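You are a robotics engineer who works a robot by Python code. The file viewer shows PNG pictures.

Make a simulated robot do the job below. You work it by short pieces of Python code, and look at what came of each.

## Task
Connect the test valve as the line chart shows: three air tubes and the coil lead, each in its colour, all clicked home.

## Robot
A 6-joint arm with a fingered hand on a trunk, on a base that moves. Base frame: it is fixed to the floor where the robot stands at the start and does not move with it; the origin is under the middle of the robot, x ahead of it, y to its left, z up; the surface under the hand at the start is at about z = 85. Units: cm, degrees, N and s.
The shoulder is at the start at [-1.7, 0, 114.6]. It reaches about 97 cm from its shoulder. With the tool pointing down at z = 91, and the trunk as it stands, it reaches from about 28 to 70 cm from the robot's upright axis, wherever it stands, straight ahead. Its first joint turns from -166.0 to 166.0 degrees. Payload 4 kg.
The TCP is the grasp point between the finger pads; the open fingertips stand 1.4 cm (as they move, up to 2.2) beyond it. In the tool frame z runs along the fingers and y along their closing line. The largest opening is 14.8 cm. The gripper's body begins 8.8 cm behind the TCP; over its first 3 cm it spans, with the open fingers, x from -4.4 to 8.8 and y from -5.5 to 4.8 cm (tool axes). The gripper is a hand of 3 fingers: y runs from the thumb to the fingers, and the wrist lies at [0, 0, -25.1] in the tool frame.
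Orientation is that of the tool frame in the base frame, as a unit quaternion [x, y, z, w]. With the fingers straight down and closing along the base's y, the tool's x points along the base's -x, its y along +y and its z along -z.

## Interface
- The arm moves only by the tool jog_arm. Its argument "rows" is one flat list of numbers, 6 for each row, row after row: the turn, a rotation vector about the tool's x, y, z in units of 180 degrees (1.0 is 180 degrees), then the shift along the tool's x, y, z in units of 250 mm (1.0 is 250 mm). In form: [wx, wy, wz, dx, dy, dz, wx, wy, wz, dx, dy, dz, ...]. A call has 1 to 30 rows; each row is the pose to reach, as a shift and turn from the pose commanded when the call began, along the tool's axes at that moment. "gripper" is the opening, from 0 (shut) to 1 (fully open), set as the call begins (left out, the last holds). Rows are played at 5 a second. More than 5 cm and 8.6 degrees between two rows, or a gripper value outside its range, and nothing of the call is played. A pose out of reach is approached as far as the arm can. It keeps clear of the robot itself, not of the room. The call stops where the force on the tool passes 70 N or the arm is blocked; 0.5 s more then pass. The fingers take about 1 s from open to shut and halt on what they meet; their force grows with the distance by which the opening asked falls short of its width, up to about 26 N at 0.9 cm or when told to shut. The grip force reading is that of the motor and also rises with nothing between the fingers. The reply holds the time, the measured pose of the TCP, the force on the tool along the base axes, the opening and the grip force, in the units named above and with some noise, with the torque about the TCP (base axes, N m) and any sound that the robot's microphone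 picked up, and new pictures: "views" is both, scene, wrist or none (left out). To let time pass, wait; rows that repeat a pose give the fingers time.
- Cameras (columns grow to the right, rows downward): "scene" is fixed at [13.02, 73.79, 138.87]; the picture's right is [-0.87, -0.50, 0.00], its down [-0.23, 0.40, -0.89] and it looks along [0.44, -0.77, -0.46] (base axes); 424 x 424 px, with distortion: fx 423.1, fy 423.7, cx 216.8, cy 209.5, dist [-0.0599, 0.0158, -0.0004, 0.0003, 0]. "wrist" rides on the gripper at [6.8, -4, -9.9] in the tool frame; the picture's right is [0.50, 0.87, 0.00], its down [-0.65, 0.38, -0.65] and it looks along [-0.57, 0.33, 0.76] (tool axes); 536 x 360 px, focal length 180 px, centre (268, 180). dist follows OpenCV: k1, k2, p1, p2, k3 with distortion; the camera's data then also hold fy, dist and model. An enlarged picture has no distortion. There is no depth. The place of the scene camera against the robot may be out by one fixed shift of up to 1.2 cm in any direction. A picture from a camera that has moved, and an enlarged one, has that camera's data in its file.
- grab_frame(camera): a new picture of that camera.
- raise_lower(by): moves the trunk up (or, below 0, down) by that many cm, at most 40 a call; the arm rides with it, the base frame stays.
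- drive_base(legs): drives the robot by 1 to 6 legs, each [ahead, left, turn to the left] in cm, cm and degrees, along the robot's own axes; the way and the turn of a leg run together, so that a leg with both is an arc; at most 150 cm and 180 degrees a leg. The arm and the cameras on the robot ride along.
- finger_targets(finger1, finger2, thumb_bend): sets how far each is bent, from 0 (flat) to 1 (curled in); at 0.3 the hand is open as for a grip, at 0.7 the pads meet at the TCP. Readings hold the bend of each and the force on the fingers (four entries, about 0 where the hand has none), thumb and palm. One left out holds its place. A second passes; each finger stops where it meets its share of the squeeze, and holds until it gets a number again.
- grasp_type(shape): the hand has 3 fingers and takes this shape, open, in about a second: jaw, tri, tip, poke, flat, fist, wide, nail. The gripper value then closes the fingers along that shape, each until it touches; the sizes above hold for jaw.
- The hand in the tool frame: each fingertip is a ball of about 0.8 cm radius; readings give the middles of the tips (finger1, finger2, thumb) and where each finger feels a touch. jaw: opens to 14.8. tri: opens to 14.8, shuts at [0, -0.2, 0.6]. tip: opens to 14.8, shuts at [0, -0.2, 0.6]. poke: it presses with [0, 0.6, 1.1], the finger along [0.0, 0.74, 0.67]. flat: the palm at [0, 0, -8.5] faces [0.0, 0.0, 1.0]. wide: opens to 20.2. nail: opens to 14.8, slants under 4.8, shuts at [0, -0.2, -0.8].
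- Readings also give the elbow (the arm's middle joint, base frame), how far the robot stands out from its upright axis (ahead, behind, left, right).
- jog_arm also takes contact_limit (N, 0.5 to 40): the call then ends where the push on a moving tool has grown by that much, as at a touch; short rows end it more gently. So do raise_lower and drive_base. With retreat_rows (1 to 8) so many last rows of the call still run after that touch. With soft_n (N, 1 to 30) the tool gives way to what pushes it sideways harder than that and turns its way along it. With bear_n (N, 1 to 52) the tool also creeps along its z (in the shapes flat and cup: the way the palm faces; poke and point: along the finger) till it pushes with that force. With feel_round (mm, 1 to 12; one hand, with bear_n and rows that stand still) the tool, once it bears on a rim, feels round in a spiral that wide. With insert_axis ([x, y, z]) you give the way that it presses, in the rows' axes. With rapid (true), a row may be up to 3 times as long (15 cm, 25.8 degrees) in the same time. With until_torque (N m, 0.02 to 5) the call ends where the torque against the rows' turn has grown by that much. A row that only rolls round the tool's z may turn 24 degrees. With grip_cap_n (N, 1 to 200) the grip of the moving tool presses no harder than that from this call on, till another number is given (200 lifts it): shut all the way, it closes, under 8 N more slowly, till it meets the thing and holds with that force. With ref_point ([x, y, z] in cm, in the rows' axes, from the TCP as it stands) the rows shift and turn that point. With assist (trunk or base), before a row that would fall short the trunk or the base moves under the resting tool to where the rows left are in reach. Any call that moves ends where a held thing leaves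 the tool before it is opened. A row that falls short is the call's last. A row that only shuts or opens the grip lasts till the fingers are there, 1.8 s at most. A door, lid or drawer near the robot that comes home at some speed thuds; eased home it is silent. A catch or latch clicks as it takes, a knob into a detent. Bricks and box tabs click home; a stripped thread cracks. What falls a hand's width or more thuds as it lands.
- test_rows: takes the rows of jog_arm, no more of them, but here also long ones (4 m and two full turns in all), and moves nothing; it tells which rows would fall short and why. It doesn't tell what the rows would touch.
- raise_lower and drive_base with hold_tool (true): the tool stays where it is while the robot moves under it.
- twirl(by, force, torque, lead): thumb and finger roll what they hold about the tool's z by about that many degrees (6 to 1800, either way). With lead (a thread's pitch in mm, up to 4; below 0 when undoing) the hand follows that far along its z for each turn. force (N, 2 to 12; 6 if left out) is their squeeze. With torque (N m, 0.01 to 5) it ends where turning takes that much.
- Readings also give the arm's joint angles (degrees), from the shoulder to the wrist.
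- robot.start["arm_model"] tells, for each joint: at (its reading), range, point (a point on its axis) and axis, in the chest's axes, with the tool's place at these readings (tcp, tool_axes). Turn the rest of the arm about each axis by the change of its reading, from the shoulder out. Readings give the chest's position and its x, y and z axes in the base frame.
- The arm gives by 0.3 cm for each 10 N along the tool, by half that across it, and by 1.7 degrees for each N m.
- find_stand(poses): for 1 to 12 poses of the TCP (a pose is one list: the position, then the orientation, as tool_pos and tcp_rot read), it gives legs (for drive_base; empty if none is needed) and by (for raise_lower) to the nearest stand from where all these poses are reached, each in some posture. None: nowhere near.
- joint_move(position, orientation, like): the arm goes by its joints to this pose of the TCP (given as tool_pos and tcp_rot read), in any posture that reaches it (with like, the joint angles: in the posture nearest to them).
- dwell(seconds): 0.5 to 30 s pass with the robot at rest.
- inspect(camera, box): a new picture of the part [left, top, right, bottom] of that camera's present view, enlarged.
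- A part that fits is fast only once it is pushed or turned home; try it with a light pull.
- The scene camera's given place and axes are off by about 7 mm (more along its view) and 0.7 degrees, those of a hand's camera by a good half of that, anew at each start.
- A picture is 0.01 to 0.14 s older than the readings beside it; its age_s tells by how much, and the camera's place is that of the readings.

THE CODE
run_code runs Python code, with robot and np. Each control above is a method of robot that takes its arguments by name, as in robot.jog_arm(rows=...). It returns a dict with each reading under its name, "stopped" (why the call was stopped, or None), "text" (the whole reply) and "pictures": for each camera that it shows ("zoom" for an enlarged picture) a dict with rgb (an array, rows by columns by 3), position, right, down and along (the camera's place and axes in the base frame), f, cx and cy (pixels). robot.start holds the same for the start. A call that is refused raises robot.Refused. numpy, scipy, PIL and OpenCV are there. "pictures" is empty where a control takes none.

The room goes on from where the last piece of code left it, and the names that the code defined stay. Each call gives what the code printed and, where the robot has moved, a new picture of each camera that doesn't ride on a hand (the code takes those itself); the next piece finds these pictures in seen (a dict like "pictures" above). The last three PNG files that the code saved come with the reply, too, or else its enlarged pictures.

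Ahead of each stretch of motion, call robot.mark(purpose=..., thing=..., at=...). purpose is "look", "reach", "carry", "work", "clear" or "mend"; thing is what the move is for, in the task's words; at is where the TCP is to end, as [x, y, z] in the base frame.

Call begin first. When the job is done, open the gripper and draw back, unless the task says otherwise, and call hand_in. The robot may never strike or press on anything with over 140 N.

Request:
begin()

```text
The code runs in /workdir/runs/start0.
time: 0.0
tool_pos: [29.31, -29.36, 112.82]
tcp_rot: [0.0, 1.0, 0.0, 0.0]
force: [0.2, 0.2, -0.2]
ft_torque: [-0.02, -0.01, -0.01]
width: 14.76
gripper_force: 0.0
shape: jaw
bend: [0.3, 0.3, 0.3]
finger forces: [0.1, 0.0, 0.0, 0.0, 0.0, 0.0]
fingertips: [[7.02, 4.09, 0.61], [-7.14, 4.16, 0.52], [0.03, -8.18, 0.64]]
joint angles: [46.0, 5.9, 0.0, 107.9, 5.1, 62.0, -138.3]
elbow: [7.58, -5.49, 150.75]
trunk travel left (down, up): [-29.4, 2.3]
robot x, y, heading: [0.22, 0.36, -0.1]
stands out: [37.5, 26.1, 34.5, 38.4]
chest position: [-4.7, 0.17, 115.01]
chest axes: [[0.9942, 0.0, -0.108], [0.0, 1.0, 0.0], [0.108, 0.0, 0.9942]]
at 0 s; pictures: scene
```

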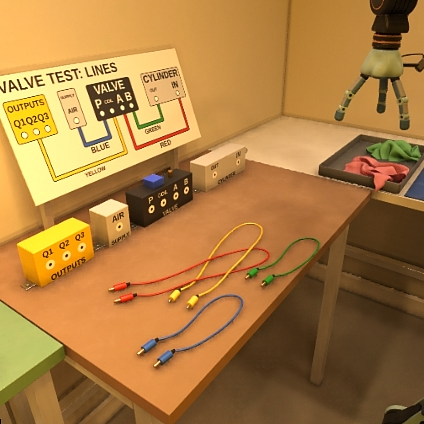

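```python
import numpy as np, json
from PIL import Image
print({k:(v if k!='pictures' else None) for k,v in robot.start.items() if k!='text'})
for k,v in robot.start['pictures'].items():
    print(k,{a:b for a,b in v.items() if a!='rgb'})
def save(p,name,scale=1):
    im=Image.fromarray(np.array(p['rgb']).astype(np.uint8))
    if scale!=1: im=im.resize((int(im.width*scale),int(im.height*scale)),Image.LANCZOS)
    im.save(name)
r=robot.inspect(camera='scene',box=[0,40,212,252]); z1=r['pictures']['zoom']; print({a:b for a,b in z1.items() if a!='rgb'}, z1['rgb'].shape); save(z1,'z1.png',2)
r=robot.inspect(camera='scene',box=[100,190,330,420]); z2=r['pictures']['zoom']; save(z2,'z2.png',2)
r=robot.grab_frame(camera='wrist'); w=r['pictures']['wrist']; save(w,'w.png',2); print({a:b for a,b in w.items() if a!='rgb'})
```

```text
{'stopped': None, 'time': 0.0, 'tool_pos': [29.31, -29.36, 112.82], 'tcp_rot': [0.0, 1.0, 0.0, 0.0], 'force': [0.2, 0.2, -0.2], 'ft_torque': [-0.02, -0.01, -0.01], 'width': 14.76, 'gripper_force': 0.0, 'shape': 'jaw', 'bend': [0.3, 0.3, 0.3], 'finger forces': [0.1, 0.0, 0.0, 0.0, 0.0, 0.0], 'fingertips': [[7.02, 4.09, 0.61], [-7.14, 4.16, 0.52], [0.03, -8.18, 0.64]], 'joint angles': [46.0, 5.9, 0.0, 107.9, 5.1, 62.0, -138.3], 'elbow': [7.58, -5.49, 150.75], 'trunk travel left (down, up)': [-29.4, 2.3], 'robot x, y, heading': [0.22, 0.36, -0.1], 'stands out': [37.5, 26.1, 34.5, 38.4], 'chest position': [-4.7, 0.17, 115.01], 'chest axes': [[0.9942, 0.0, -0.108], [0.0, 1.0, 0.0], [0.108, 0.0, 0.9942]], 'pictures': None, 'arm_model': {'at': [46.03, 5.87, 0.0, 107.9, 5.08, 61.99, -138.27], 'range': [[-164.0, 164.0], [-84.0, 118.0], [0.0, 0.0], [2.0, 147.0], [-164.0, 164.0], [-115.0, 115.0], [-172.0, 172.0]], 'point': [[3.0, 0.0, -16.75], [3.0, 0.0, 0.0], [3.8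, -0.83, 11.17], [8.28, -5.48, 36.86], [16.37, -13.86, 35.88], [31.31, -29.34, 26.41], [32.07, -29.34, 19.45]], 'axis': [[0.0, 0.0, -1.0], [0.7197, 0.6942, 0.0], [0.0, 0.0, 0.0], [0.7197, 0.6942, 0.0], [0.6354, -0.6587, -0.403], [0.7417, 0.6658, 0.0811], [0.1086, 0.0, -0.9941]], 'slides': [False, False, False, False, False, False, False], 'tcp': [34.03, -29.34, 1.49], 'tool_axes': [[-0.9941, -0.0002, -0.1086], [-0.0002, 1.0, 0.0], [0.1086, 0.0, -0.9941]]}}
scene {'position': array([ 13.02,  73.79, 138.87]), 'right': array([-0.8683, -0.496 ,  0.    ]), 'down': array([-0.2292,  0.4013, -0.8868]), 'along': array([ 0.4398, -0.7701, -0.4622]), 'f': 423.1, 'cx': 216.8, 'cy': 209.5, 'fy': 423.7, 'dist': array([-0.0599,  0.0158, -0.0004,  0.0003,  0.    ]), 'model': 'radial', 'age_s': 0.07}
wrist {'position': array([ 22.39, -33.45, 122.87]), 'right': array([-4.996e-01,  8.662e-01,  3.000e-04]), 'down': array([0.6553, 0.3777, 0.6542]), 'along': array([ 0.5666,  0.327 , -0.7564]), 'f': 180.2, 'cx': 268.0, 'cy': 180.0, 'age_s': 0.033}
{'position': array([ 13.02,  73.79, 138.87]), 'right': array([-0.8683, -0.496 ,  0.    ]), 'down': array([-0.2292,  0.4013, -0.8868]), 'along': array([ 0.4398, -0.7701, -0.4622]), 'f': 825.8, 'cx': 433.3, 'cy': 338.8, 'age_s': 0.07} (424, 424, 3)
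{'position': array([ 22.39, -33.45, 122.87]), 'right': array([-4.996e-01,  8.662e-01,  3.000e-04]), 'down': array([0.6553, 0.3777, 0.6542]), 'along': array([ 0.5666,  0.327 , -0.7564]), 'f': 180.2, 'cx': 268.0, 'cy': 180.0, 'age_s': 0.033}
at 0 s; pictures: z1.png, z2.png, w.png
```

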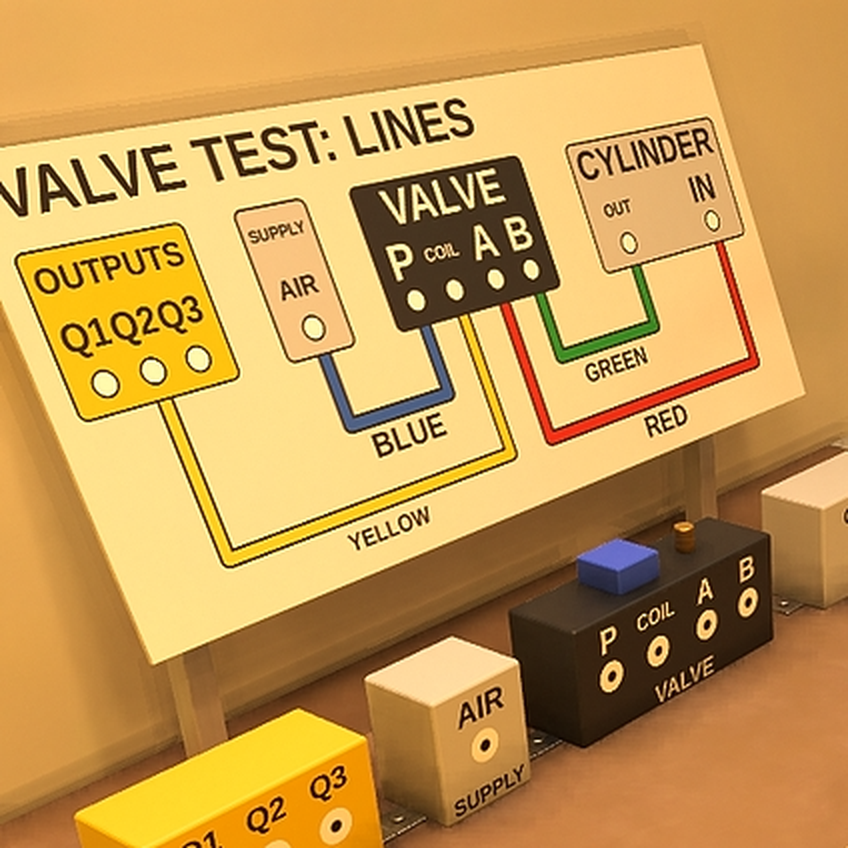

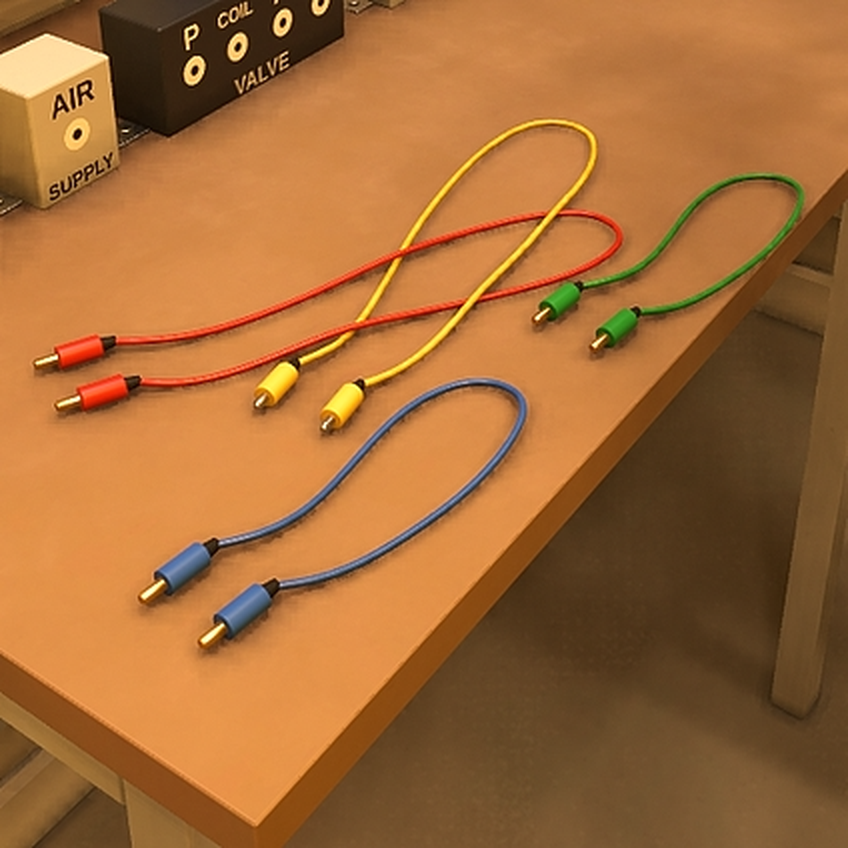

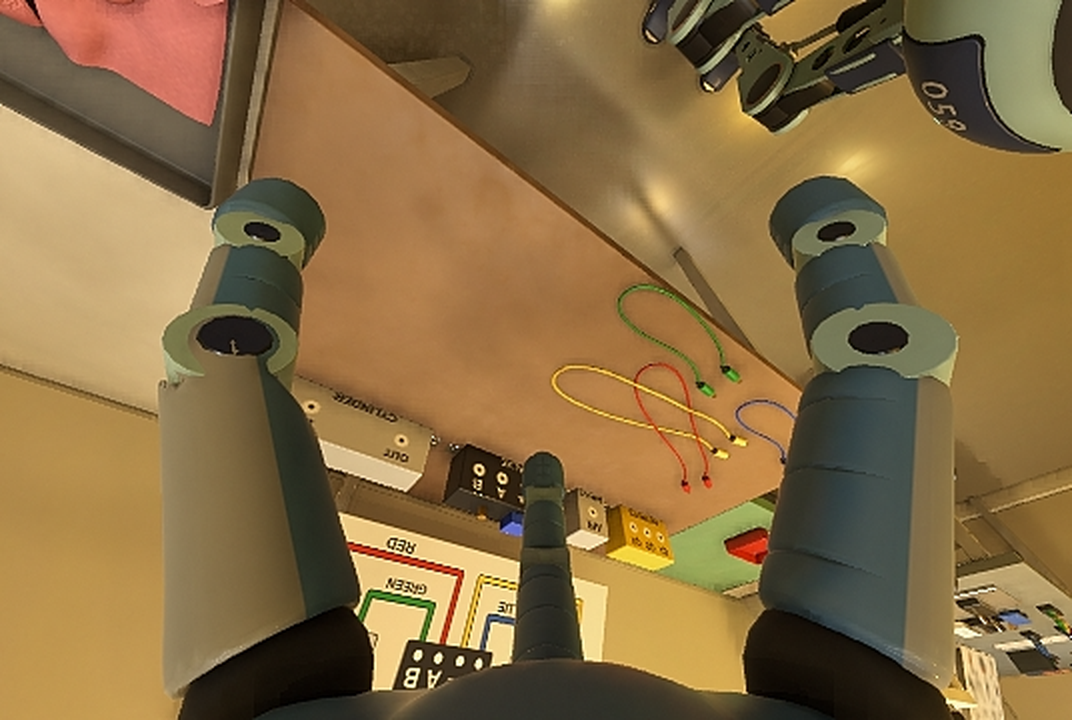

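```python
Z={}
def zoom(cam,box,name,scale=2):
    r=robot.inspect(camera=cam,box=box); z=r['pictures']['zoom']; Z[name]=z; save(z,name+'.png',scale); return z
zoom('scene',[15,205,105,295],'sQ')
zoom('scene',[95,165,195,265],'sV')
zoom('scene',[180,130,260,210],'sC')
```

```text
at 0 s; pictures: sQ.png, sV.png, sC.png
```

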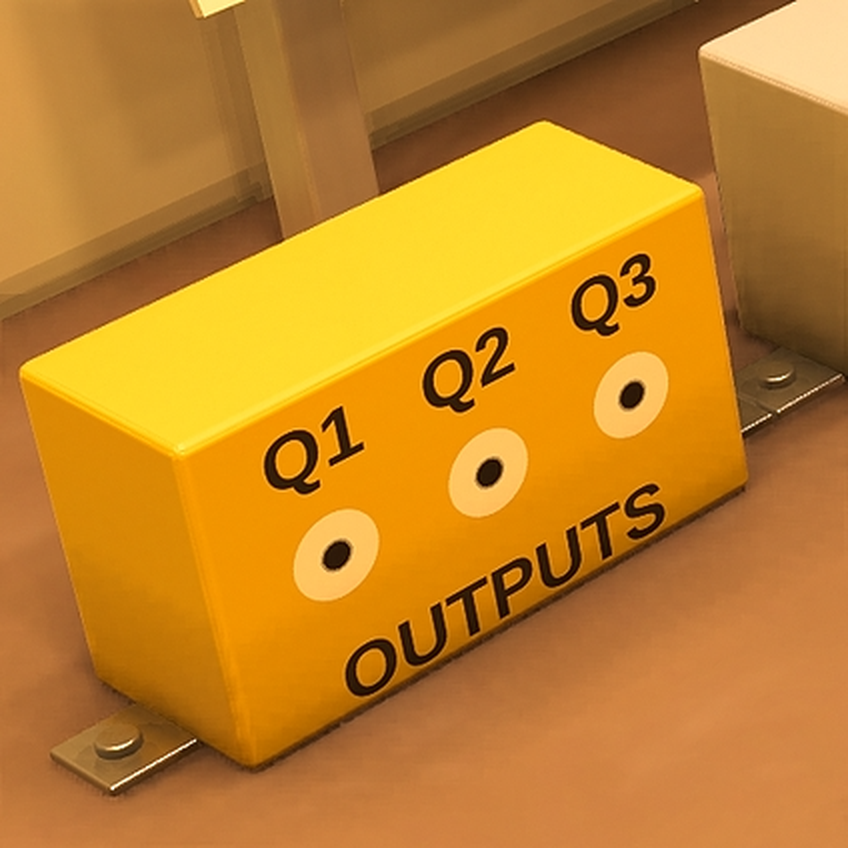

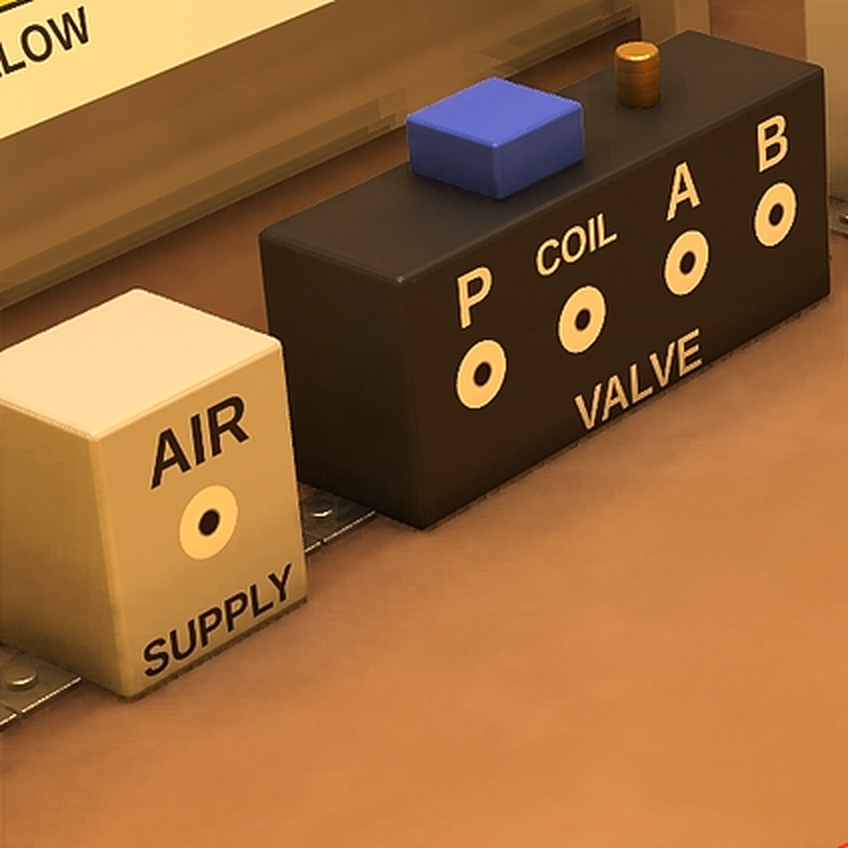

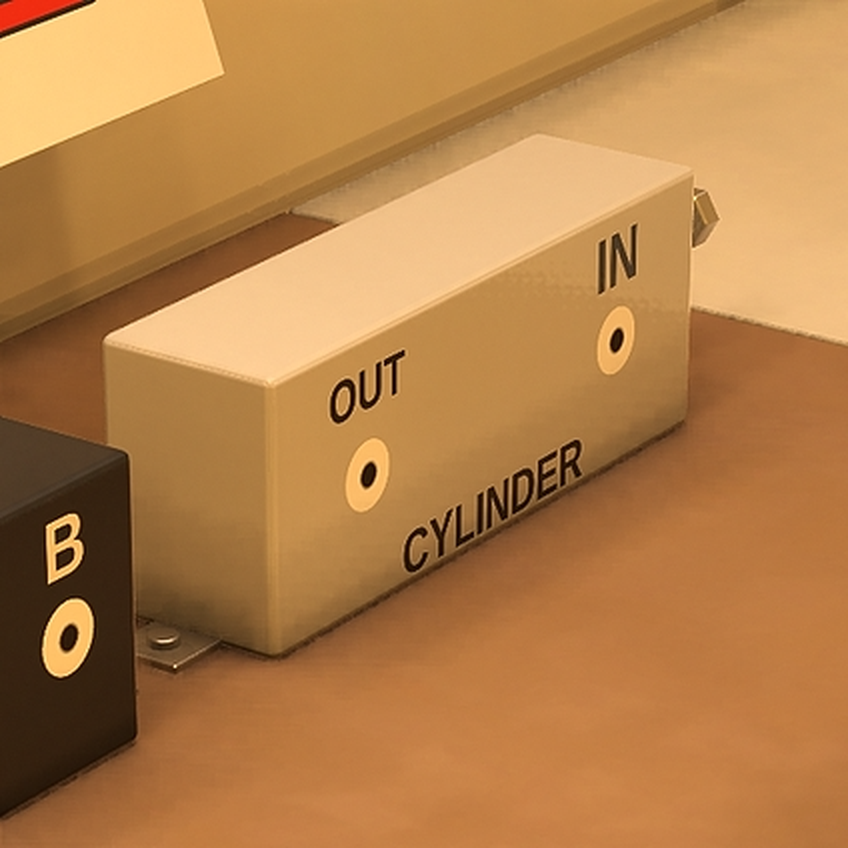

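```python
zoom('scene',[125,310,195,380],'pB')
zoom('scene',[100,240,210,350],'pRY')
zoom('scene',[230,230,300,300],'pG')
```

```text
at 0 s; pictures: pB.png, pRY.png, pG.png
```

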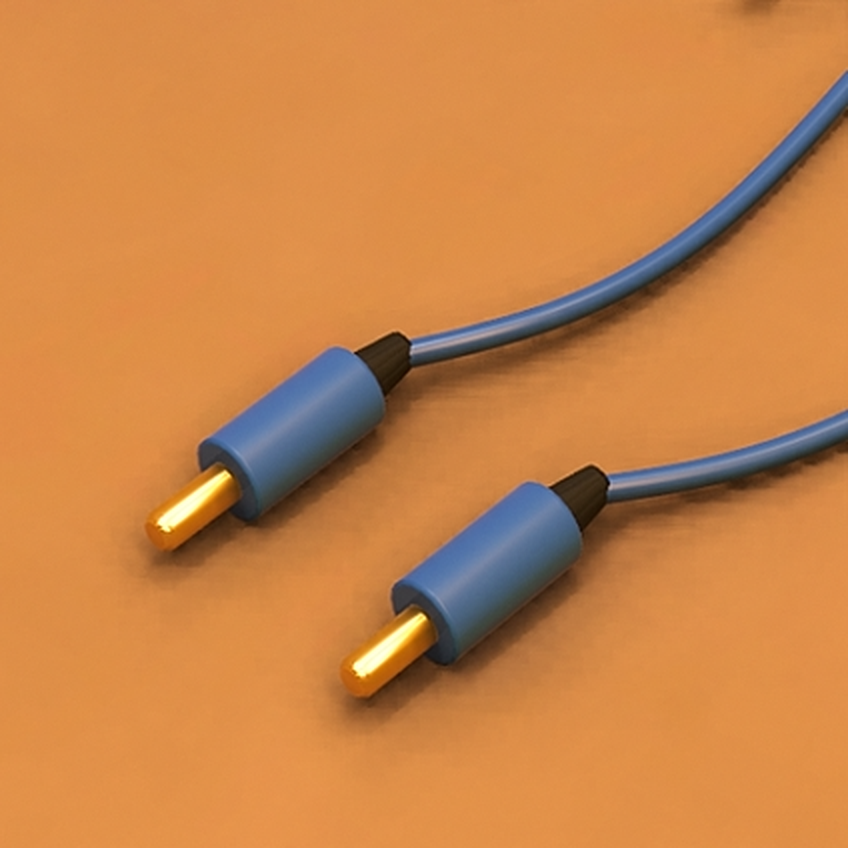

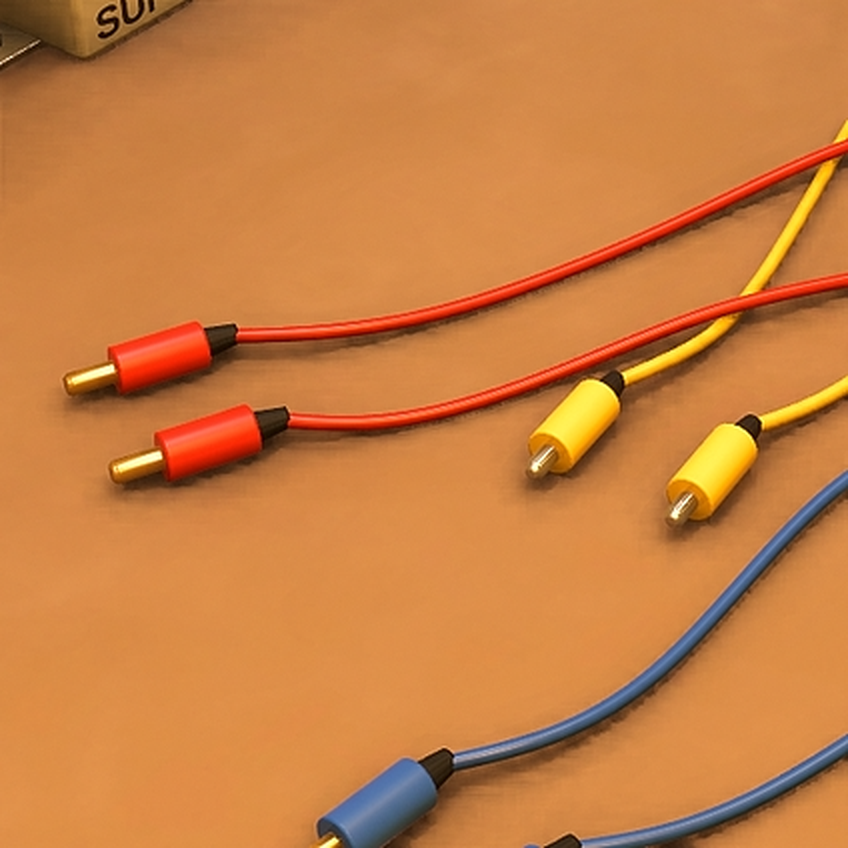

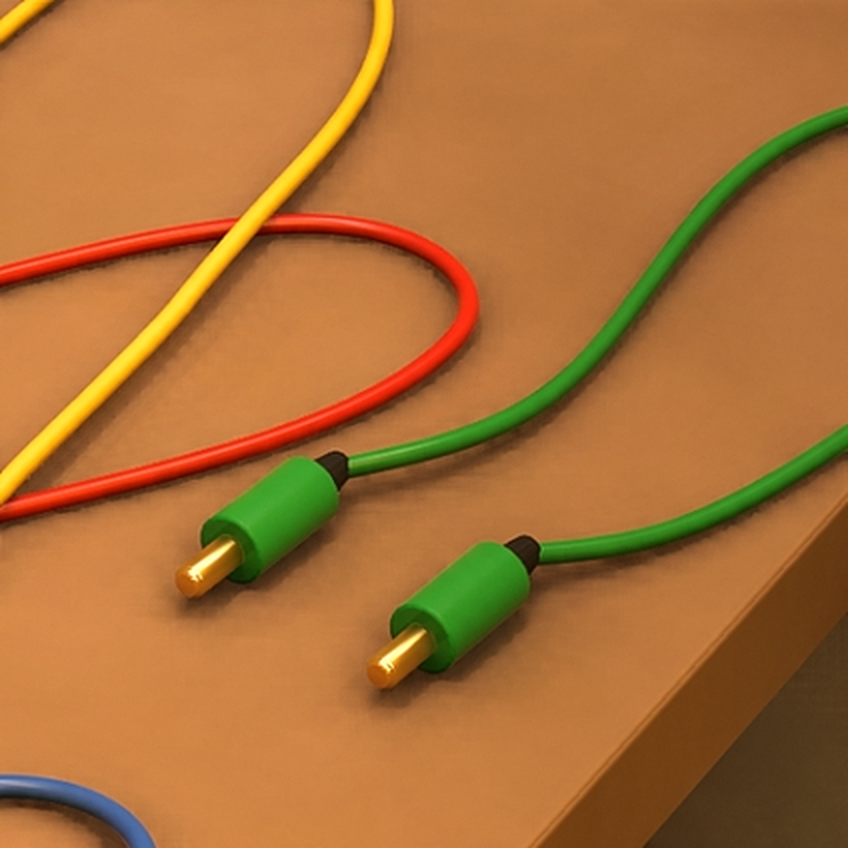

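```python
zoom('wrist',[320,170,400,250],'wP')
zoom('wrist',[215,210,345,300],'wS')
zoom('wrist',[140,180,230,260],'wC')
for k,z in Z.items(): print(k,z['rgb'].shape,z['f'],z['cx'],z['cy'])
```

```text
sQ (424, 424, 3) 1932.8 936.7 23.8
sV (424, 424, 3) 1780.4 515.7 188.5
sC (424, 424, 3) 2238.7 194.9 421.0
pB (424, 424, 3) 2502.6 551.7 -596.1
pRY (424, 424, 3) 1609.0 449.4 -115.8
pG (424, 424, 3) 2547.8 -79.5 -123.3
wP (360, 536, 3) 810.9 -146.0 45.0
wS (360, 536, 3) 720.8 220.0 -120.0
wC (360, 536, 3) 810.9 641.5 0.0
at 0 s; pictures: wP.png, wS.png, wC.png
```

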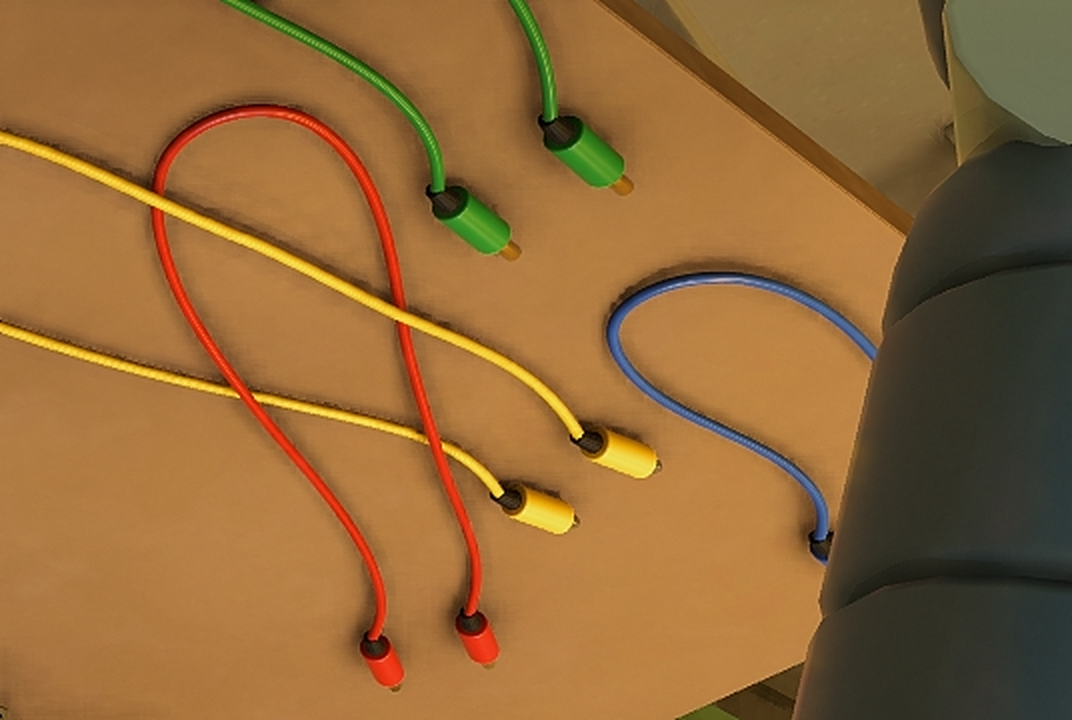

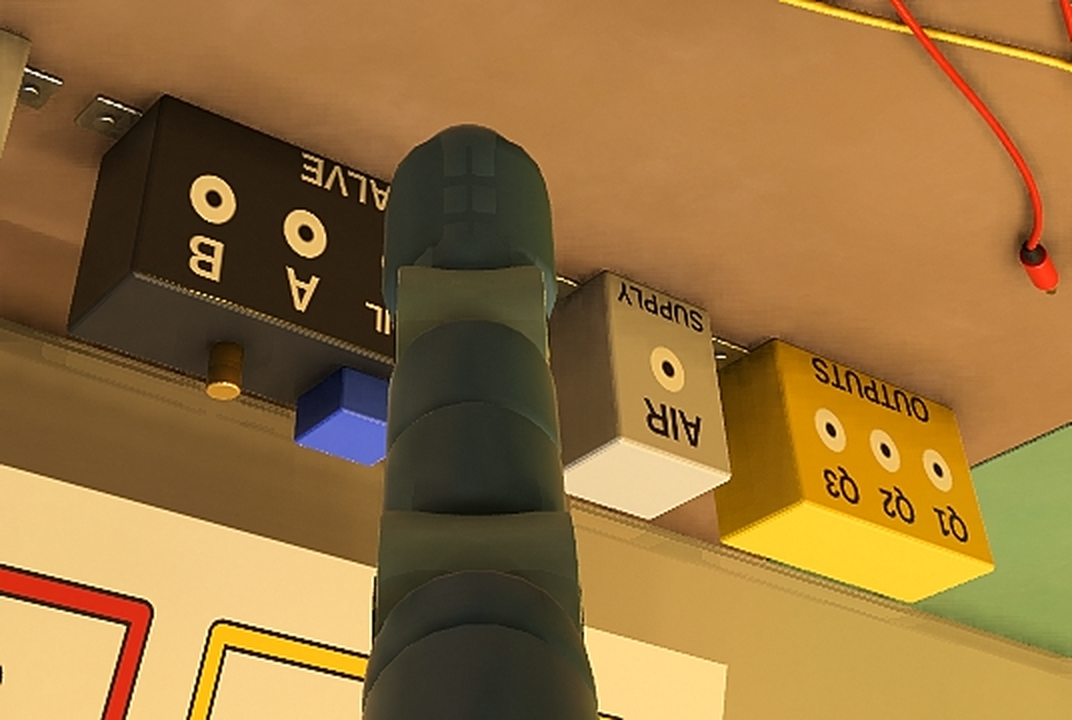

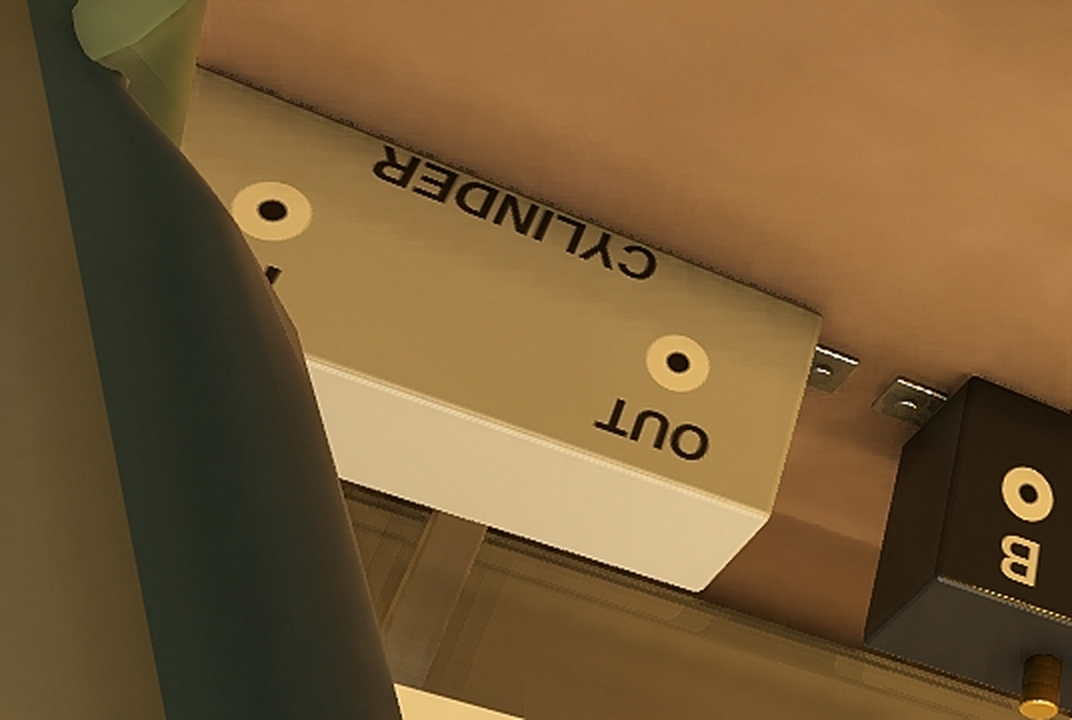

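```python
from scipy.spatial.transform import Rotation as Rot
def ray(z,u,v,s=2):
    # u,v in saved picture at scale s
    u=(u+0.5)/s-0.5; v=(v+0.5)/s-0.5
    d=np.array(z['along'])+np.array(z['right'])*(u-z['cx'])/z['f']+np.array(z['down'])*(v-z['cy'])/z['f']
    return np.array(z['position'],float), d/np.linalg.norm(d)
def tri(*rays):
    A=np.zeros((3,3));b=np.zeros(3)
    for o,d in rays:
        M=np.eye(3)-np.outer(d,d);A+=M;b+=M@o
    p=np.linalg.solve(A,b)
    return p,[round(float(np.linalg.norm(np.cross(p-o,d))),2) for o,d in rays]
def onz(r,z):
    o,d=r; return o+d*(z-o[2])/d[2]
def proj(z,p,s=2):
    q=np.array(p)-z['position']; w=q@z['along']
    return np.array([(z['cx']+z['f']*(q@z['right'])/w+0.5)*s-0.5,(z['cy']+z['f']*(q@z['down'])/w+0.5)*s-0.5])
np.set_printoptions(precision=2,suppress=True,linewidth=160)
obs={
'Q1':[('sQ',337,555),('wS',936,470)],
'Q2':[('sQ',489,472),('wS',884,450)],
'Q3':[('sQ',631,395),('wS',830,429)],
'AIR':[('sV',208,522),('wS',668,369)],
'A':[('sV',686,262),('wS',305,234)],
'B':[('sV',775,214),('wS',213,199)],
'OUT':[('sC',368,475),('wC',678,363)],
'IN':[('sC',616,340),('wC',272,210)],
'Qbr':[('sQ',747,487),('wS',779,338)],
'Qbl':[('sQ',252,769),('wS',952,406)],
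'Qtl':[('sQ',178,455),('wS',993,568)],
'Qtr':[('sQ',702,188),('wS',806,500)],
'Cbl':[('sC',279,657),('wC',822,314)],
'Ctl':[('sC',273,385),('wC',768,517)],
'Vbr':[('sV',831,293),('wS',165,95)],
'Vtr':[('sV',823,67),('wS',135,274)],
'g1relief':[('pG',349,466),('wP',436,190)],
'g2relief':[('pG',540,551),('wP',549,119)],
'g1tip':[('pG',188,584),('wP',514,254)],
'g2tip':[('pG',379,674),('wP',626,188)],
'r1relief':[('pRY',237,334),('wP',375,638)],
'r2relief':[('pRY',288,419),('wP',471,613)],
'y1relief':[('pRY',623,379),('wP',501,493)],
'y2relief':[('pRY',760,423),('wP',579,434)],
}
for k,o in obs.items():
    print(k,*tri(*[ray(Z[n],u,v) for n,u,v in o]))
```

```text
Q1 [77.79 29.17 89.29] [0.04, 0.04]
Q2 [77.38 25.17 89.28] [0.02, 0.02]
Q3 [76.97 21.18 89.26] [0.0, 0.0]
AIR [75.89 10.16 89.26] [0.0, 0.0]
A [ 73.95 -10.45  89.18] [0.0, 0.0]
B [ 73.51 -14.99  89.15] [0.01, 0.01]
OUT [ 72.21 -28.58  89.07] [0.0, 0.0]
IN [ 71.01 -41.75  88.97] [0.03, 0.03]
Qbr [76.62 18.49 85.2 ] [0.01, 0.01]
Qbl [78.14 32.1  85.11] [0.06, 0.06]
Qtl [78.2  32.06 93.49] [0.06, 0.06]
Qtr [76.68 18.31 93.5 ] [0.06, 0.06]
Cbl [ 72.61 -24.22  85.01] [0.01, 0.01]
Ctl [ 72.7  -24.18  93.3 ] [0.05, 0.05]
Vbr [ 73.29 -17.88  85.07] [0.0, 0.0]
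Vtr [ 73.32 -17.82  93.44] [0.01, 0.01]
g1relief [42.13  4.71 85.85] [0.04, 0.04]
g2relief [38.19  5.4  85.88] [0.05, 0.05]
g1tip [43.03  9.23 85.83] [0.01, 0.01]
g2tip [39.12  9.92 85.86] [0.03, 0.03]
r1relief [62.62 22.54 85.88] [0.01, 0.01]
r2relief [59.2  24.61 85.86] [0.02, 0.02]
y1relief [52.58 19.07 85.92] [0.0, 0.0]
y2relief [48.56 18.76 85.88] [0.01, 0.01]
at 0 s; pictures: none, as the robot has not moved
```

```python
zoom('scene',[330,20,424,135],'hand')
Z['z1']=z1;Z['z2']=z2
for k,pts in {'b1':('pB',[(158,535),(228,478),(357,375),(411,352)]),'b2':('pB',[(354,680),(425,622),(553,512),(608,487)]),
 'r1':('pRY',[(66,385),(116,370),(208,343),(237,334)]),'r2':('pRY',[(111,473),(163,456),(255,427),(288,419)]),
 'y1':('pRY',[(533,470),(549,453),(605,395),(623,379)]),'y2':('pRY',[(673,519),(690,499),(742,440),(760,423)]),
 'g1':('pG',[(188,584),(229,549),(318,482),(349,466)]),'g2':('pG',[(379,674),(419,639),(505,570),(540,551)])}.items():
    P=np.array([onz(ray(Z[pts[0]],*p),85.87) for p in pts[1]])
    d=P[0]-P[3]
    print(k,P[:,:2].round(2).tolist(),np.linalg.norm(np.diff(P,axis=0),axis=1),np.degrees(np.arctan2(d[1],d[0])))
cords={'blue':[(218,545),(280,522),(320,495),(380,430),(420,397),(470,381),(510,388),(525,410),(500,460),(420,525),(350,567),(280,585)],
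'red':[(116,341),(180,335),(280,302),(400,252),(480,227),(560,212),(605,217),(620,238),(595,262),(480,298),(360,324),(280,355),(200,380),(140,382)],
'yel':[(300,361),(350,333),(385,280),(410,235),(450,180),(500,138),(545,122),(585,130),(594,155),(560,207),(480,292),(440,338),(400,368),(365,383)],
'grn':[(582,286),(630,272),(660,250),(690,208),(730,183),(770,176),(798,187),(798,212),(760,260),(700,297),(640,311)]}
C={}
for k,v in cords.items():
    P=np.array([onz(ray(z2,*p),85.3) for p in v]);C[k]=P
    print(k,np.linalg.norm(np.diff(P,axis=0),axis=1).sum(),P[:,:2].round(0).tolist())
print('table',[onz(ray(z2,*p),85.05) for p in [(260,822),(0,650),(847,172)]])
# plug diameter
o,d=ray(Z['pB'],300,420); P=onz((o,d),85.87); print('px/cm', 2*Z['pB']['f']/((P-o)@Z['pB']['along']))
import matplotlib; matplotlib.use('Agg'); import matplotlib.pyplot as plt
plt.figure(figsize=(10,7))
for k,c in zip(C,['b','r','y','g']): plt.plot(-C[k][:,1],C[k][:,0],c)
plt.axis('equal');plt.grid();plt.savefig('map.png')
```

```text
b1 [[49.23, 36.67], [49.05, 35.37], [48.67, 32.92], [48.27, 32.18]] [1.31 2.48 0.85] 77.92710710635707
b2 [[45.35, 37.35], [45.12, 36.09], [44.75, 33.63], [44.34, 32.88]] [1.29 2.48 0.85] 77.3751095369952
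r1 [[65.08, 26.42], [64.37, 25.3], [63.03, 23.22], [62.62, 22.54]] [1.32 2.47 0.8 ] 57.62810773698288
r2 [[61.67, 28.5], [60.98, 27.35], [59.7, 25.31], [59.17, 24.64]] [1.34 2.41 0.85] 57.08164053581933
y1 [[52.54, 23.15], [52.57, 22.41], [52.65, 19.79], [52.61, 19.02]] [0.74 2.62 0.78] 91.04365433676085
y2 [[48.47, 22.95], [48.51, 22.12], [48.6, 19.56], [48.56, 18.76]] [0.83 2.56 0.8 ] 91.19483383582765
g1 [[43.02, 9.28], [42.85, 8.03], [42.35, 5.47], [42.07, 4.76]] [1.26 2.61 0.76] 78.12889006207733
g2 [[39.15, 9.92], [38.96, 8.72], [38.46, 6.21], [38.15, 5.41]] [1.22 2.55 0.86] 77.49164829659064
blue 39.79330730532718 [[49.0, 32.0], [47.0, 29.0], [46.0, 27.0], [46.0, 21.0], [46.0, 18.0], [44.0, 15.0], [42.0, 15.0], [40.0, 16.0], [40.0, 20.0], [41.0, 26.0], [42.0, 30.0], [45.0, 32.0]]
red 67.01767702698677 [[63.0, 22.0], [60.0, 20.0], [57.0, 14.0], [54.0, 6.0], [51.0, 1.0], [47.0, -3.0], [44.0, -4.0], [43.0, -2.0], [43.0, 1.0], [47.0, 8.0], [52.0, 14.0], [54.0, 18.0], [57.0, 22.0], [60.0, 24.0]]
yel 67.2267268523275 [[53.0, 18.0], [52.0, 15.0], [53.0, 9.0], [54.0, 4.0], [55.0, -3.0], [55.0, -9.0], [53.0, -13.0], [50.0, -13.0], [48.0, -10.0], [47.0, -3.0], [47.0, 8.0], [47.0, 13.0], [48.0, 16.0], [49.0, 18.0]]
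grn 40.68966936805517 [[42.0, 4.0], [41.0, 1.0], [40.0, -2.0], [40.0, -7.0], [39.0, -11.0], [37.0, -14.0], [35.0, -13.0], [34.0, -10.0], [34.0, -4.0], [36.0, 2.0], [38.0, 5.0]]
table [array([38.51, 42.7 , 85.05]), array([53.4 , 41.45, 85.05]), array([ 32.58, -17.13,  85.05])]
px/cm 70.60888410785073
Traceback (most recent call last):
  File "code6", line 22, in <module>
    import matplotlib; matplotlib.use('Agg'); import matplotlib.pyplot as plt
    ^^^^^^^^^^^^^^^^^
ModuleNotFoundError: No module named 'matplotlib'
at 0 s; pictures: hand.png
```

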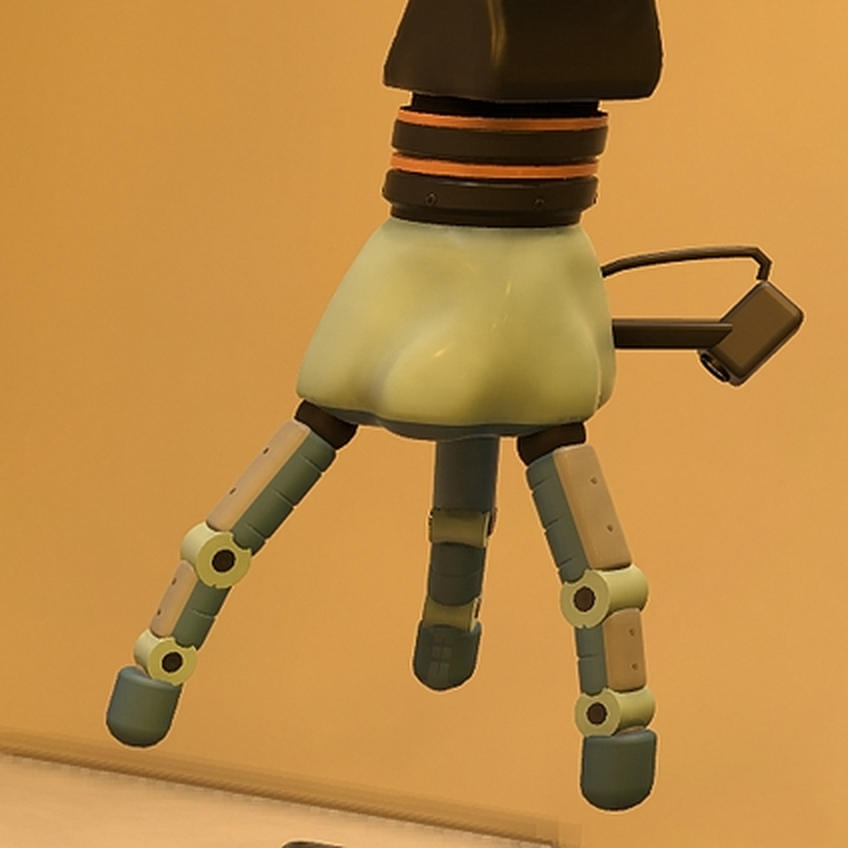

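```python
print('coil top front right', tri(ray(Z['sV'],583,104),ray(Z['wS'],341,411)))
print('coil top back right', tri(ray(Z['sV'],494,77),ray(Z['wS'],296,441)))
print('brass top', tri(ray(Z['sV'],637,50),ray(Z['wS'],224,389)))
print('valve top back right', tri(ray(Z['sV'],690,30),ray(Z['wS'],68,331)))
print('board Yellow corner', tri(ray(z1,512,456),ray(Z['wS'],220,628)))
print('board red corner', tri(ray(z1,551,440),ray(Z['wS'],143,609)))
print('board bottom left', tri(ray(z1,152,663),ray(Z['wS'],727,664)))
AM=robot.start['arm_model']
at=np.array(AM['at']);PT=np.array(AM['point']);AX=np.array(AM['axis']);RNG=np.array(AM['range'])
TA=np.array(AM['tool_axes']).T; U,S,Vt=np.linalg.svd(TA);TA=U@Vt; TCP0=np.array(AM['tcp'])
last=robot.start
def chest(r=None):
    r=r or last
    A=np.array(r['chest axes']).T;U,S,Vt=np.linalg.svd(A)
    return np.array(r['chest position']),U@Vt
def fk(q,ch=None,full=False):
    cp,cR=ch or chest()
    R=np.eye(3);t=np.zeros(3);pts=[]
    for i in range(7):
        pts.append(cp+cR@(R@PT[i]+t))
        if i==2: continue
        Ri=Rot.from_rotvec(AX[i]/np.linalg.norm(AX[i])*np.radians(q[i]-at[i])).as_matrix()
        t=R@(PT[i]-Ri@PT[i])+t;R=R@Ri
    p=cp+cR@(R@TCP0+t);Rt=cR@R@TA
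    return (p,Rt,pts) if full else (p,Rt)
from scipy.optimize import least_squares
IDX=[0,1,3,4,5,6]
def ik(p,R,q0,ch=None):
    def f(x):
        q=np.zeros(7);q[IDX]=x
        a,b=fk(q,ch)
        return np.r_[a-p,20*Rot.from_matrix(b@R.T).as_rotvec()]
    s=least_squares(f,np.array(q0,float)[IDX]);q=np.zeros(7);q[IDX]=s.x
    return q,np.linalg.norm(s.fun)
print(fk(at))
u1=np.array([np.cos(np.radians(30)),0.5,0]);ez=np.array([0,0,1.]);us=np.cross(ez,u1)
def toolR(head,tilt):
    h,t=np.radians(head),np.radians(tilt)
    X=np.array([np.cos(h),np.sin(h),0]);Zu=np.array([0,0,1.])
    z=X*np.sin(t)-Zu*np.cos(t);u=X*np.cos(t)+Zu*np.sin(t)
    return np.c_[u,np.cross(z,u),z]@np.c_[u1,us,ez].T
PINCH=-0.87*u1+0.6*ez
targets={'r1':([63.4,23.7,86],57),'y1':([52.6,20.4,86],91),'y2':([48.6,20.2,86],91),'b2':([44.9,34.2,86],78),'b2x':([44,33,86],135),'g2':([38.6,6.8,86],78),'g2x':([39,5,86],145),
'Q2':([75.5,25.3,89.2],-5.5),'AIR':([74,10.3,89.2],-5.5),'P':([73,-1.2,89.2],-5.5),'A':([72,-10.3,89.2],-5.5),'B':([71.6,-14.8,89.2],-5.5),'OUT':([70.3,-28.4,89.2],-5.5),'IN':([69.1,-41.6,89.2],-5.5)}
for tilt in (45,52,60):
    print('tilt',tilt)
    for k,(p,h) in targets.items():
        R=toolR(h,tilt);q,e=ik(np.array(p)-R@PINCH,R,[-np.degrees(np.arctan2(p[1],p[0])),40,0,90,70 if h>0 else 0,-30,0 if h>0 else 58])
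        print(' ',k,q.round(0),round(e,2))
```

```text
coil top front right (array([75.47, -7.53, 95.51]), [0.05, 0.05])
coil top back right (array([79.1 , -7.83, 95.48]), [0.02, 0.02])
brass top (array([ 76.76, -12.26,  95.28]), [0.04, 0.04])
valve top back right (array([ 79.08, -18.46,  93.35]), [0.02, 0.02])
board Yellow corner (array([ 87.15,  -7.11, 100.21]), [0.01, 0.01])
board red corner (array([ 86.79, -10.84, 100.24]), [0.03, 0.03])
board bottom left (array([88.67, 22.07, 96.79]), [0.06, 0.06])
(array([ 29.29, -29.17, 112.82]), array([[-1., -0.,  0.],
       [-0.,  1.,  0.],
       [-0.,  0., -1.]]))
tilt 45
  r1 [ -9.  52.   0.  88.  89.  31. -68.] 0.0
  y1 [ -3.  50.   0.  92.  63.  52. -78.] 0.0
  y2 [ -3.  47.   0. 101.  68.  50. -85.] 0.0
  b2 [-21.  44.   0. 111. 102.  35. -93.] 0.0
  b2x [-19.  58.   0.  73.  40.  71. -79.] 0.0
  g2 [  16.   39.    0.  126.   79.   48. -109.] 0.0
  g2x [   5.   51.    0.   90.   22.   75. -104.] 0.0
  Q2 [-24.  61.   0.  61. 114. -24. -36.] 0.0
  AIR [-11.  52.   0.  81.  79. -13.  -7.] 0.0
  P [-0. 49.  0. 87. 31. -8. 33.] 0.0
  A [  9.  49.   0.  87. -22.  -8.  80.] 0.0
  B [ 13.  50.   0.  86. -45.  -9. 100.] 0.0
  OUT [ 26.  54.   0.  77. -90. -16. 137.] 0.0
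  IN [  37.   64.    0.   56. -117.  -27.  160.] 0.0
tilt 52
  r1 [ -7.  53.   0.  90. 102.  37. -82.] 0.0
  y1 [ -1.  53.   0.  91.  68.  58. -84.] 0.0
  y2 [  -0.   50.    0.  100. -108.  -56.   89.] 0.0
  b2 [ -19.   46.    0.  112.  108.   44. -102.] 0.0
  b2x [-17.  62.   0.  69.  44.  78. -81.] 0.0
  g2 [  19.   43.    0.  125.   79.   55. -113.] 0.0
  g2x [   6.   56.    0.   84.   23.   83. -105.] 0.0
  Q2 [-25.  60.   0.  67.  86. -25.  -8.] 0.0
  AIR [-12.  52.   0.  85.  46. -20.  26.] 0.0
  P [ -1.  50.   0.  91.  14. -19.  50.] 0.0
  A [  9.  49.   0.  92. -10. -20.  68.] 0.0
  B [ 14.  50.   0.  91. -22. -20.  77.] 0.0
  OUT [ 27.  54.   0.  82. -58. -22. 105.] 0.0
  IN [ 38.  63.   0.  62. -92. -27. 134.] 0.0
tilt 60
  r1 [ -6.  56.   0.  92. 111.  46. -92.] 0.0
  y1 [  2.  57.   0.  89.  73.  65. -89.] 0.0
  y2 [  2.  54.   0.  98.  75.  64. -95.] 0.0
  b2 [ -16.   50.    0.  112.  111.   53. -108.] 0.0
  b2x [-16.  67.   0.  63.  48.  85. -82.] 0.0
  g2 [  22.   48.    0.  122.   79.   63. -116.] 0.0
  g2x [   7.   61.    0.   77.   24.   92. -105.] 0.0
  Q2 [-26.  61.   0.  71.  64. -32.  14.] 0.0
  AIR [-13.  54.   0.  89.  32. -32.  40.] 0.0
  P [ -1.  51.   0.  95.  10. -33.  54.] 0.0
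  A [  9.  51.   0.  96.  -6. -33.  64.] 0.0
  B [ 14.  52.   0.  94. -15. -33.  69.] 0.0
  OUT [ 27.  56.   0.  85. -40. -32.  87.] 0.0
  IN [ 38.  64.   0.  67. -69. -32. 111.] 0.0
at 0 s; pictures: none, as the robot has not moved
```

```python
TILT=55
def show(r,keys=('time','stopped','tool_pos','tcp_rot','force','ft_torque','width','gripper_force','bend','finger forces','fingertips','joint angles')):
    global last
    last=r
    print({k:r.get(k) for k in keys if k in r})
    extra=[k for k in r if k not in robot.start and k not in keys]
    if extra: print('extra',{k:r[k] for k in extra})
R=toolR(57.6,TILT); p=np.array([63.4,23.7,86])-R@PINCH+np.array([-2,-3,9])
q1,e=ik(p,R,[-7,45,0,90,-75,-38,98]);print(q1,e,p)
q0=np.array(last['joint angles'])
for s in np.linspace(0,1,9):
    a,b,pts=fk(q0+(q1-q0)*s,full=True);print(round(s,2),a,b[:,2],pts[5])
robot.mark(purpose='reach',thing='red air tube, first plug',at=[float(x) for x in p])
r=robot.finger_targets(finger1=0.12,finger2=0.6,thumb_bend=0.6);show(r);print(r['text'])
zoom('scene',[330,20,424,135],'hand')
```

```text
[ -3.5   41.15   0.    99.45 -82.68 -41.71 101.48] 6.441409900551608e-14 [61.4  20.71 96.06]
0.0 [ 29.31 -29.15 112.79] [ 0.  0. -1.] [ 29.3  -29.17 137.86]
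0.12 [ 34.38 -32.66 110.28] [ 0.03 -0.21 -0.98] [ 33.63 -27.31 134.76]
0.25 [ 41.45 -33.95 108.52] [ 0.15 -0.37 -0.92] [ 37.71 -24.69 131.51]
0.38 [ 49.76 -32.   107.05] [ 0.33 -0.43 -0.84] [ 41.41 -21.33 128.15]
0.5 [ 57.99 -26.27 105.47] [ 0.53 -0.36 -0.77] [ 44.61 -17.32 124.69]
0.62 [ 64.5  -16.89 103.52] [ 0.69 -0.17 -0.7 ] [ 47.19 -12.72 121.16]
0.75 [ 67.77  -4.82 101.16] [ 0.75  0.11 -0.66] [ 49.06  -7.66 117.6 ]
0.88 [66.8   8.35 98.56] [ 0.66  0.42 -0.62] [ 50.15  -2.25 114.01]
1.0 [61.4  20.71 96.06] [ 0.44  0.69 -0.57] [ 50.4    3.37 110.43]
{'time': 1.3, 'stopped': None, 'tool_pos': [29.31, -29.36, 112.82], 'tcp_rot': [0.0, 1.0, 0.0, 0.0], 'force': [0.3, 0.5, -0.5], 'ft_torque': [-0.01, 0.0, -0.01], 'width': 11.22, 'gripper_force': 0.0, 'bend': [0.12, 0.56, 0.6], 'finger forces': [0.0, 0.0, 0.1, 0.1, 0.1, 0.0], 'fingertips': [[8.78, 5.11, -0.49], [-2.82, 1.65, 0.84], [-0.04, -3.85, 1.24]], 'joint angles': [46.0, 5.9, 0.0, 107.9, 5.1, 62.0, -138.3]}
extra {'mean force': [-0.09, 0.09, -0.12]}
time: 1.3
tool_pos: [29.31, -29.36, 112.82]
tcp_rot: [0.0, 1.0, 0.0, 0.0]
force: [0.3, 0.5, -0.5]
mean force: [-0.09, 0.09, -0.12]
ft_torque: [-0.01, 0.0, -0.01]
width: 11.22
gripper_force: 0.0
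shape: fingers
bend: [0.12, 0.56, 0.6]
finger forces: [0.0, 0.0, 0.1, 0.1, 0.1, 0.0]
fingertips: [[8.78, 5.11, -0.49], [-2.82, 1.65, 0.84], [-0.04, -3.85, 1.24]]
joint angles: [46.0, 5.9, 0.0, 107.9, 5.1, 62.0, -138.3]
elbow: [7.58, -5.49, 150.75]
trunk travel left (down, up): [-29.4, 2.3]
robot x, y, heading: [0.22, 0.36, -0.1]
stands out: [35.5, 26.1, 34.5, 36.2]
chest position: [-4.7, 0.17, 115.01]
chest axes: [[0.9942, 0.0, -0.108], [0.0, 1.0, 0.0], [0.108, 0.0, 0.9942]]
at 1 s; pictures: scene, hand.png
```

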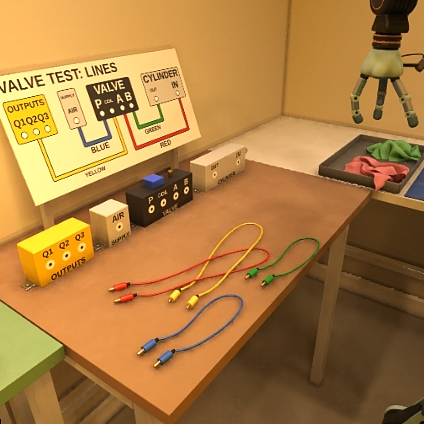

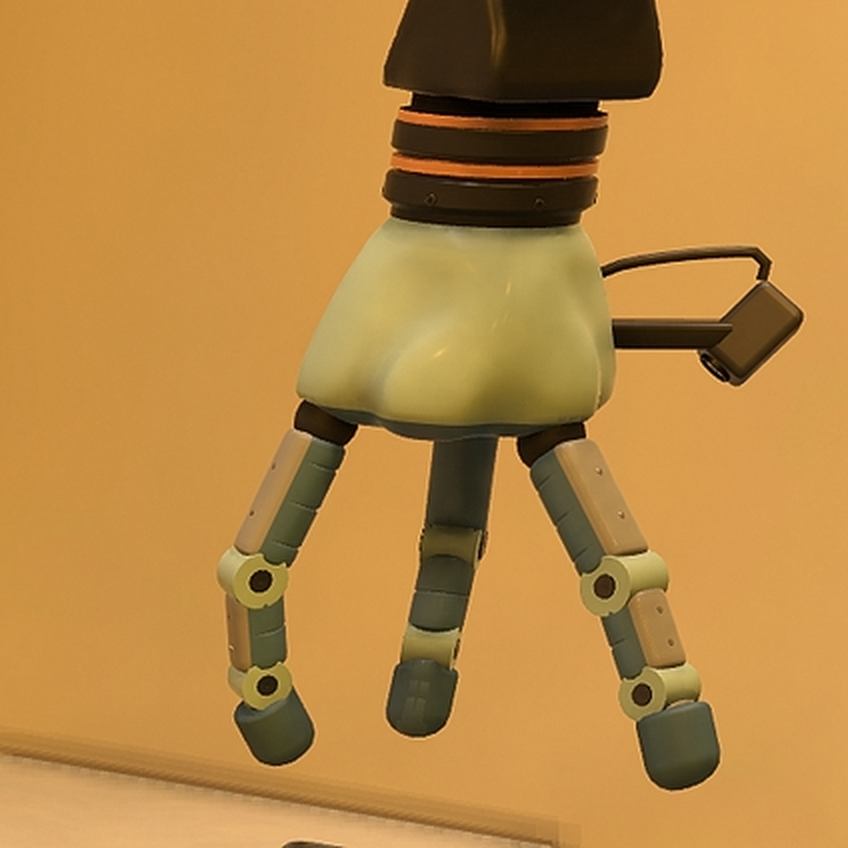

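```python
r=robot.joint_move(position=[float(x) for x in p],orientation=[float(x) for x in Rot.from_matrix(R).as_quat()],like=[float(x) for x in q1]);show(r);print(r['text'])
r=robot.grab_frame(camera='wrist'); w=r['pictures']['wrist']; Z['w1']=w; save(w,'w.png',2); print({a:b for a,b in w.items() if a!='rgb'}); print(r.keys())
```

```text
{'time': 5.8, 'stopped': None, 'tool_pos': [61.34, 20.64, 96.12], 'tcp_rot': [0.641, 0.614, 0.447, -0.112], 'force': [-0.4, -0.3, 0.0], 'ft_torque': [0.01, 0.01, 0.0], 'width': 10.32, 'gripper_force': 0.1, 'bend': [0.12, 0.6, 0.61], 'finger forces': [0.1, 0.0, 0.0, 0.1, 0.0, 0.0], 'fingertips': [[8.78, 5.11, -0.49], [-2.35, 1.31, 0.71], [0.01, -2.63, 0.52]], 'joint angles': [-3.7, 41.1, 0.0, 99.3, -82.8, -41.6, 102.0]}
time: 5.8
tool_pos: [61.34, 20.64, 96.12]
tcp_rot: [0.641, 0.614, 0.447, -0.112]
force: [-0.4, -0.3, 0.0]
ft_torque: [0.01, 0.01, 0.0]
width: 10.32
gripper_force: 0.1
shape: fingers
bend: [0.12, 0.6, 0.61]
finger forces: [0.1, 0.0, 0.0, 0.1, 0.0, 0.0]
fingertips: [[8.78, 5.11, -0.49], [-2.35, 1.31, 0.71], [0.01, -2.63, 0.52]]
joint angles: [-3.7, 41.1, 0.0, 99.3, -82.8, -41.6, 102.0]
elbow: [28.25, 1.99, 137.21]
trunk travel left (down, up): [-29.4, 2.3]
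robot x, y, heading: [0.22, 0.36, -0.1]
stands out: [65.5, 26.1, 34.5, 26.0]
chest position: [-4.7, 0.18, 115.01]
chest axes: [[0.9941, 0.0, -0.108], [0.0, 1.0, -0.0001], [0.108, 0.0001, 0.9941]]
{'position': array([ 52.5 ,  19.37, 105.08]), 'right': array([0.69, 0.15, 0.71]), 'down': array([ 0.15, -0.99,  0.06]), 'along': array([ 0.71,  0.06, -0.7 ]), 'f': 180.2, 'cx': 268.0, 'cy': 180.0, 'age_s': 0.055}
dict_keys(['stopped', 'text', 'taken', 'pictures'])
at 6 s; pictures: scene, w.png
```

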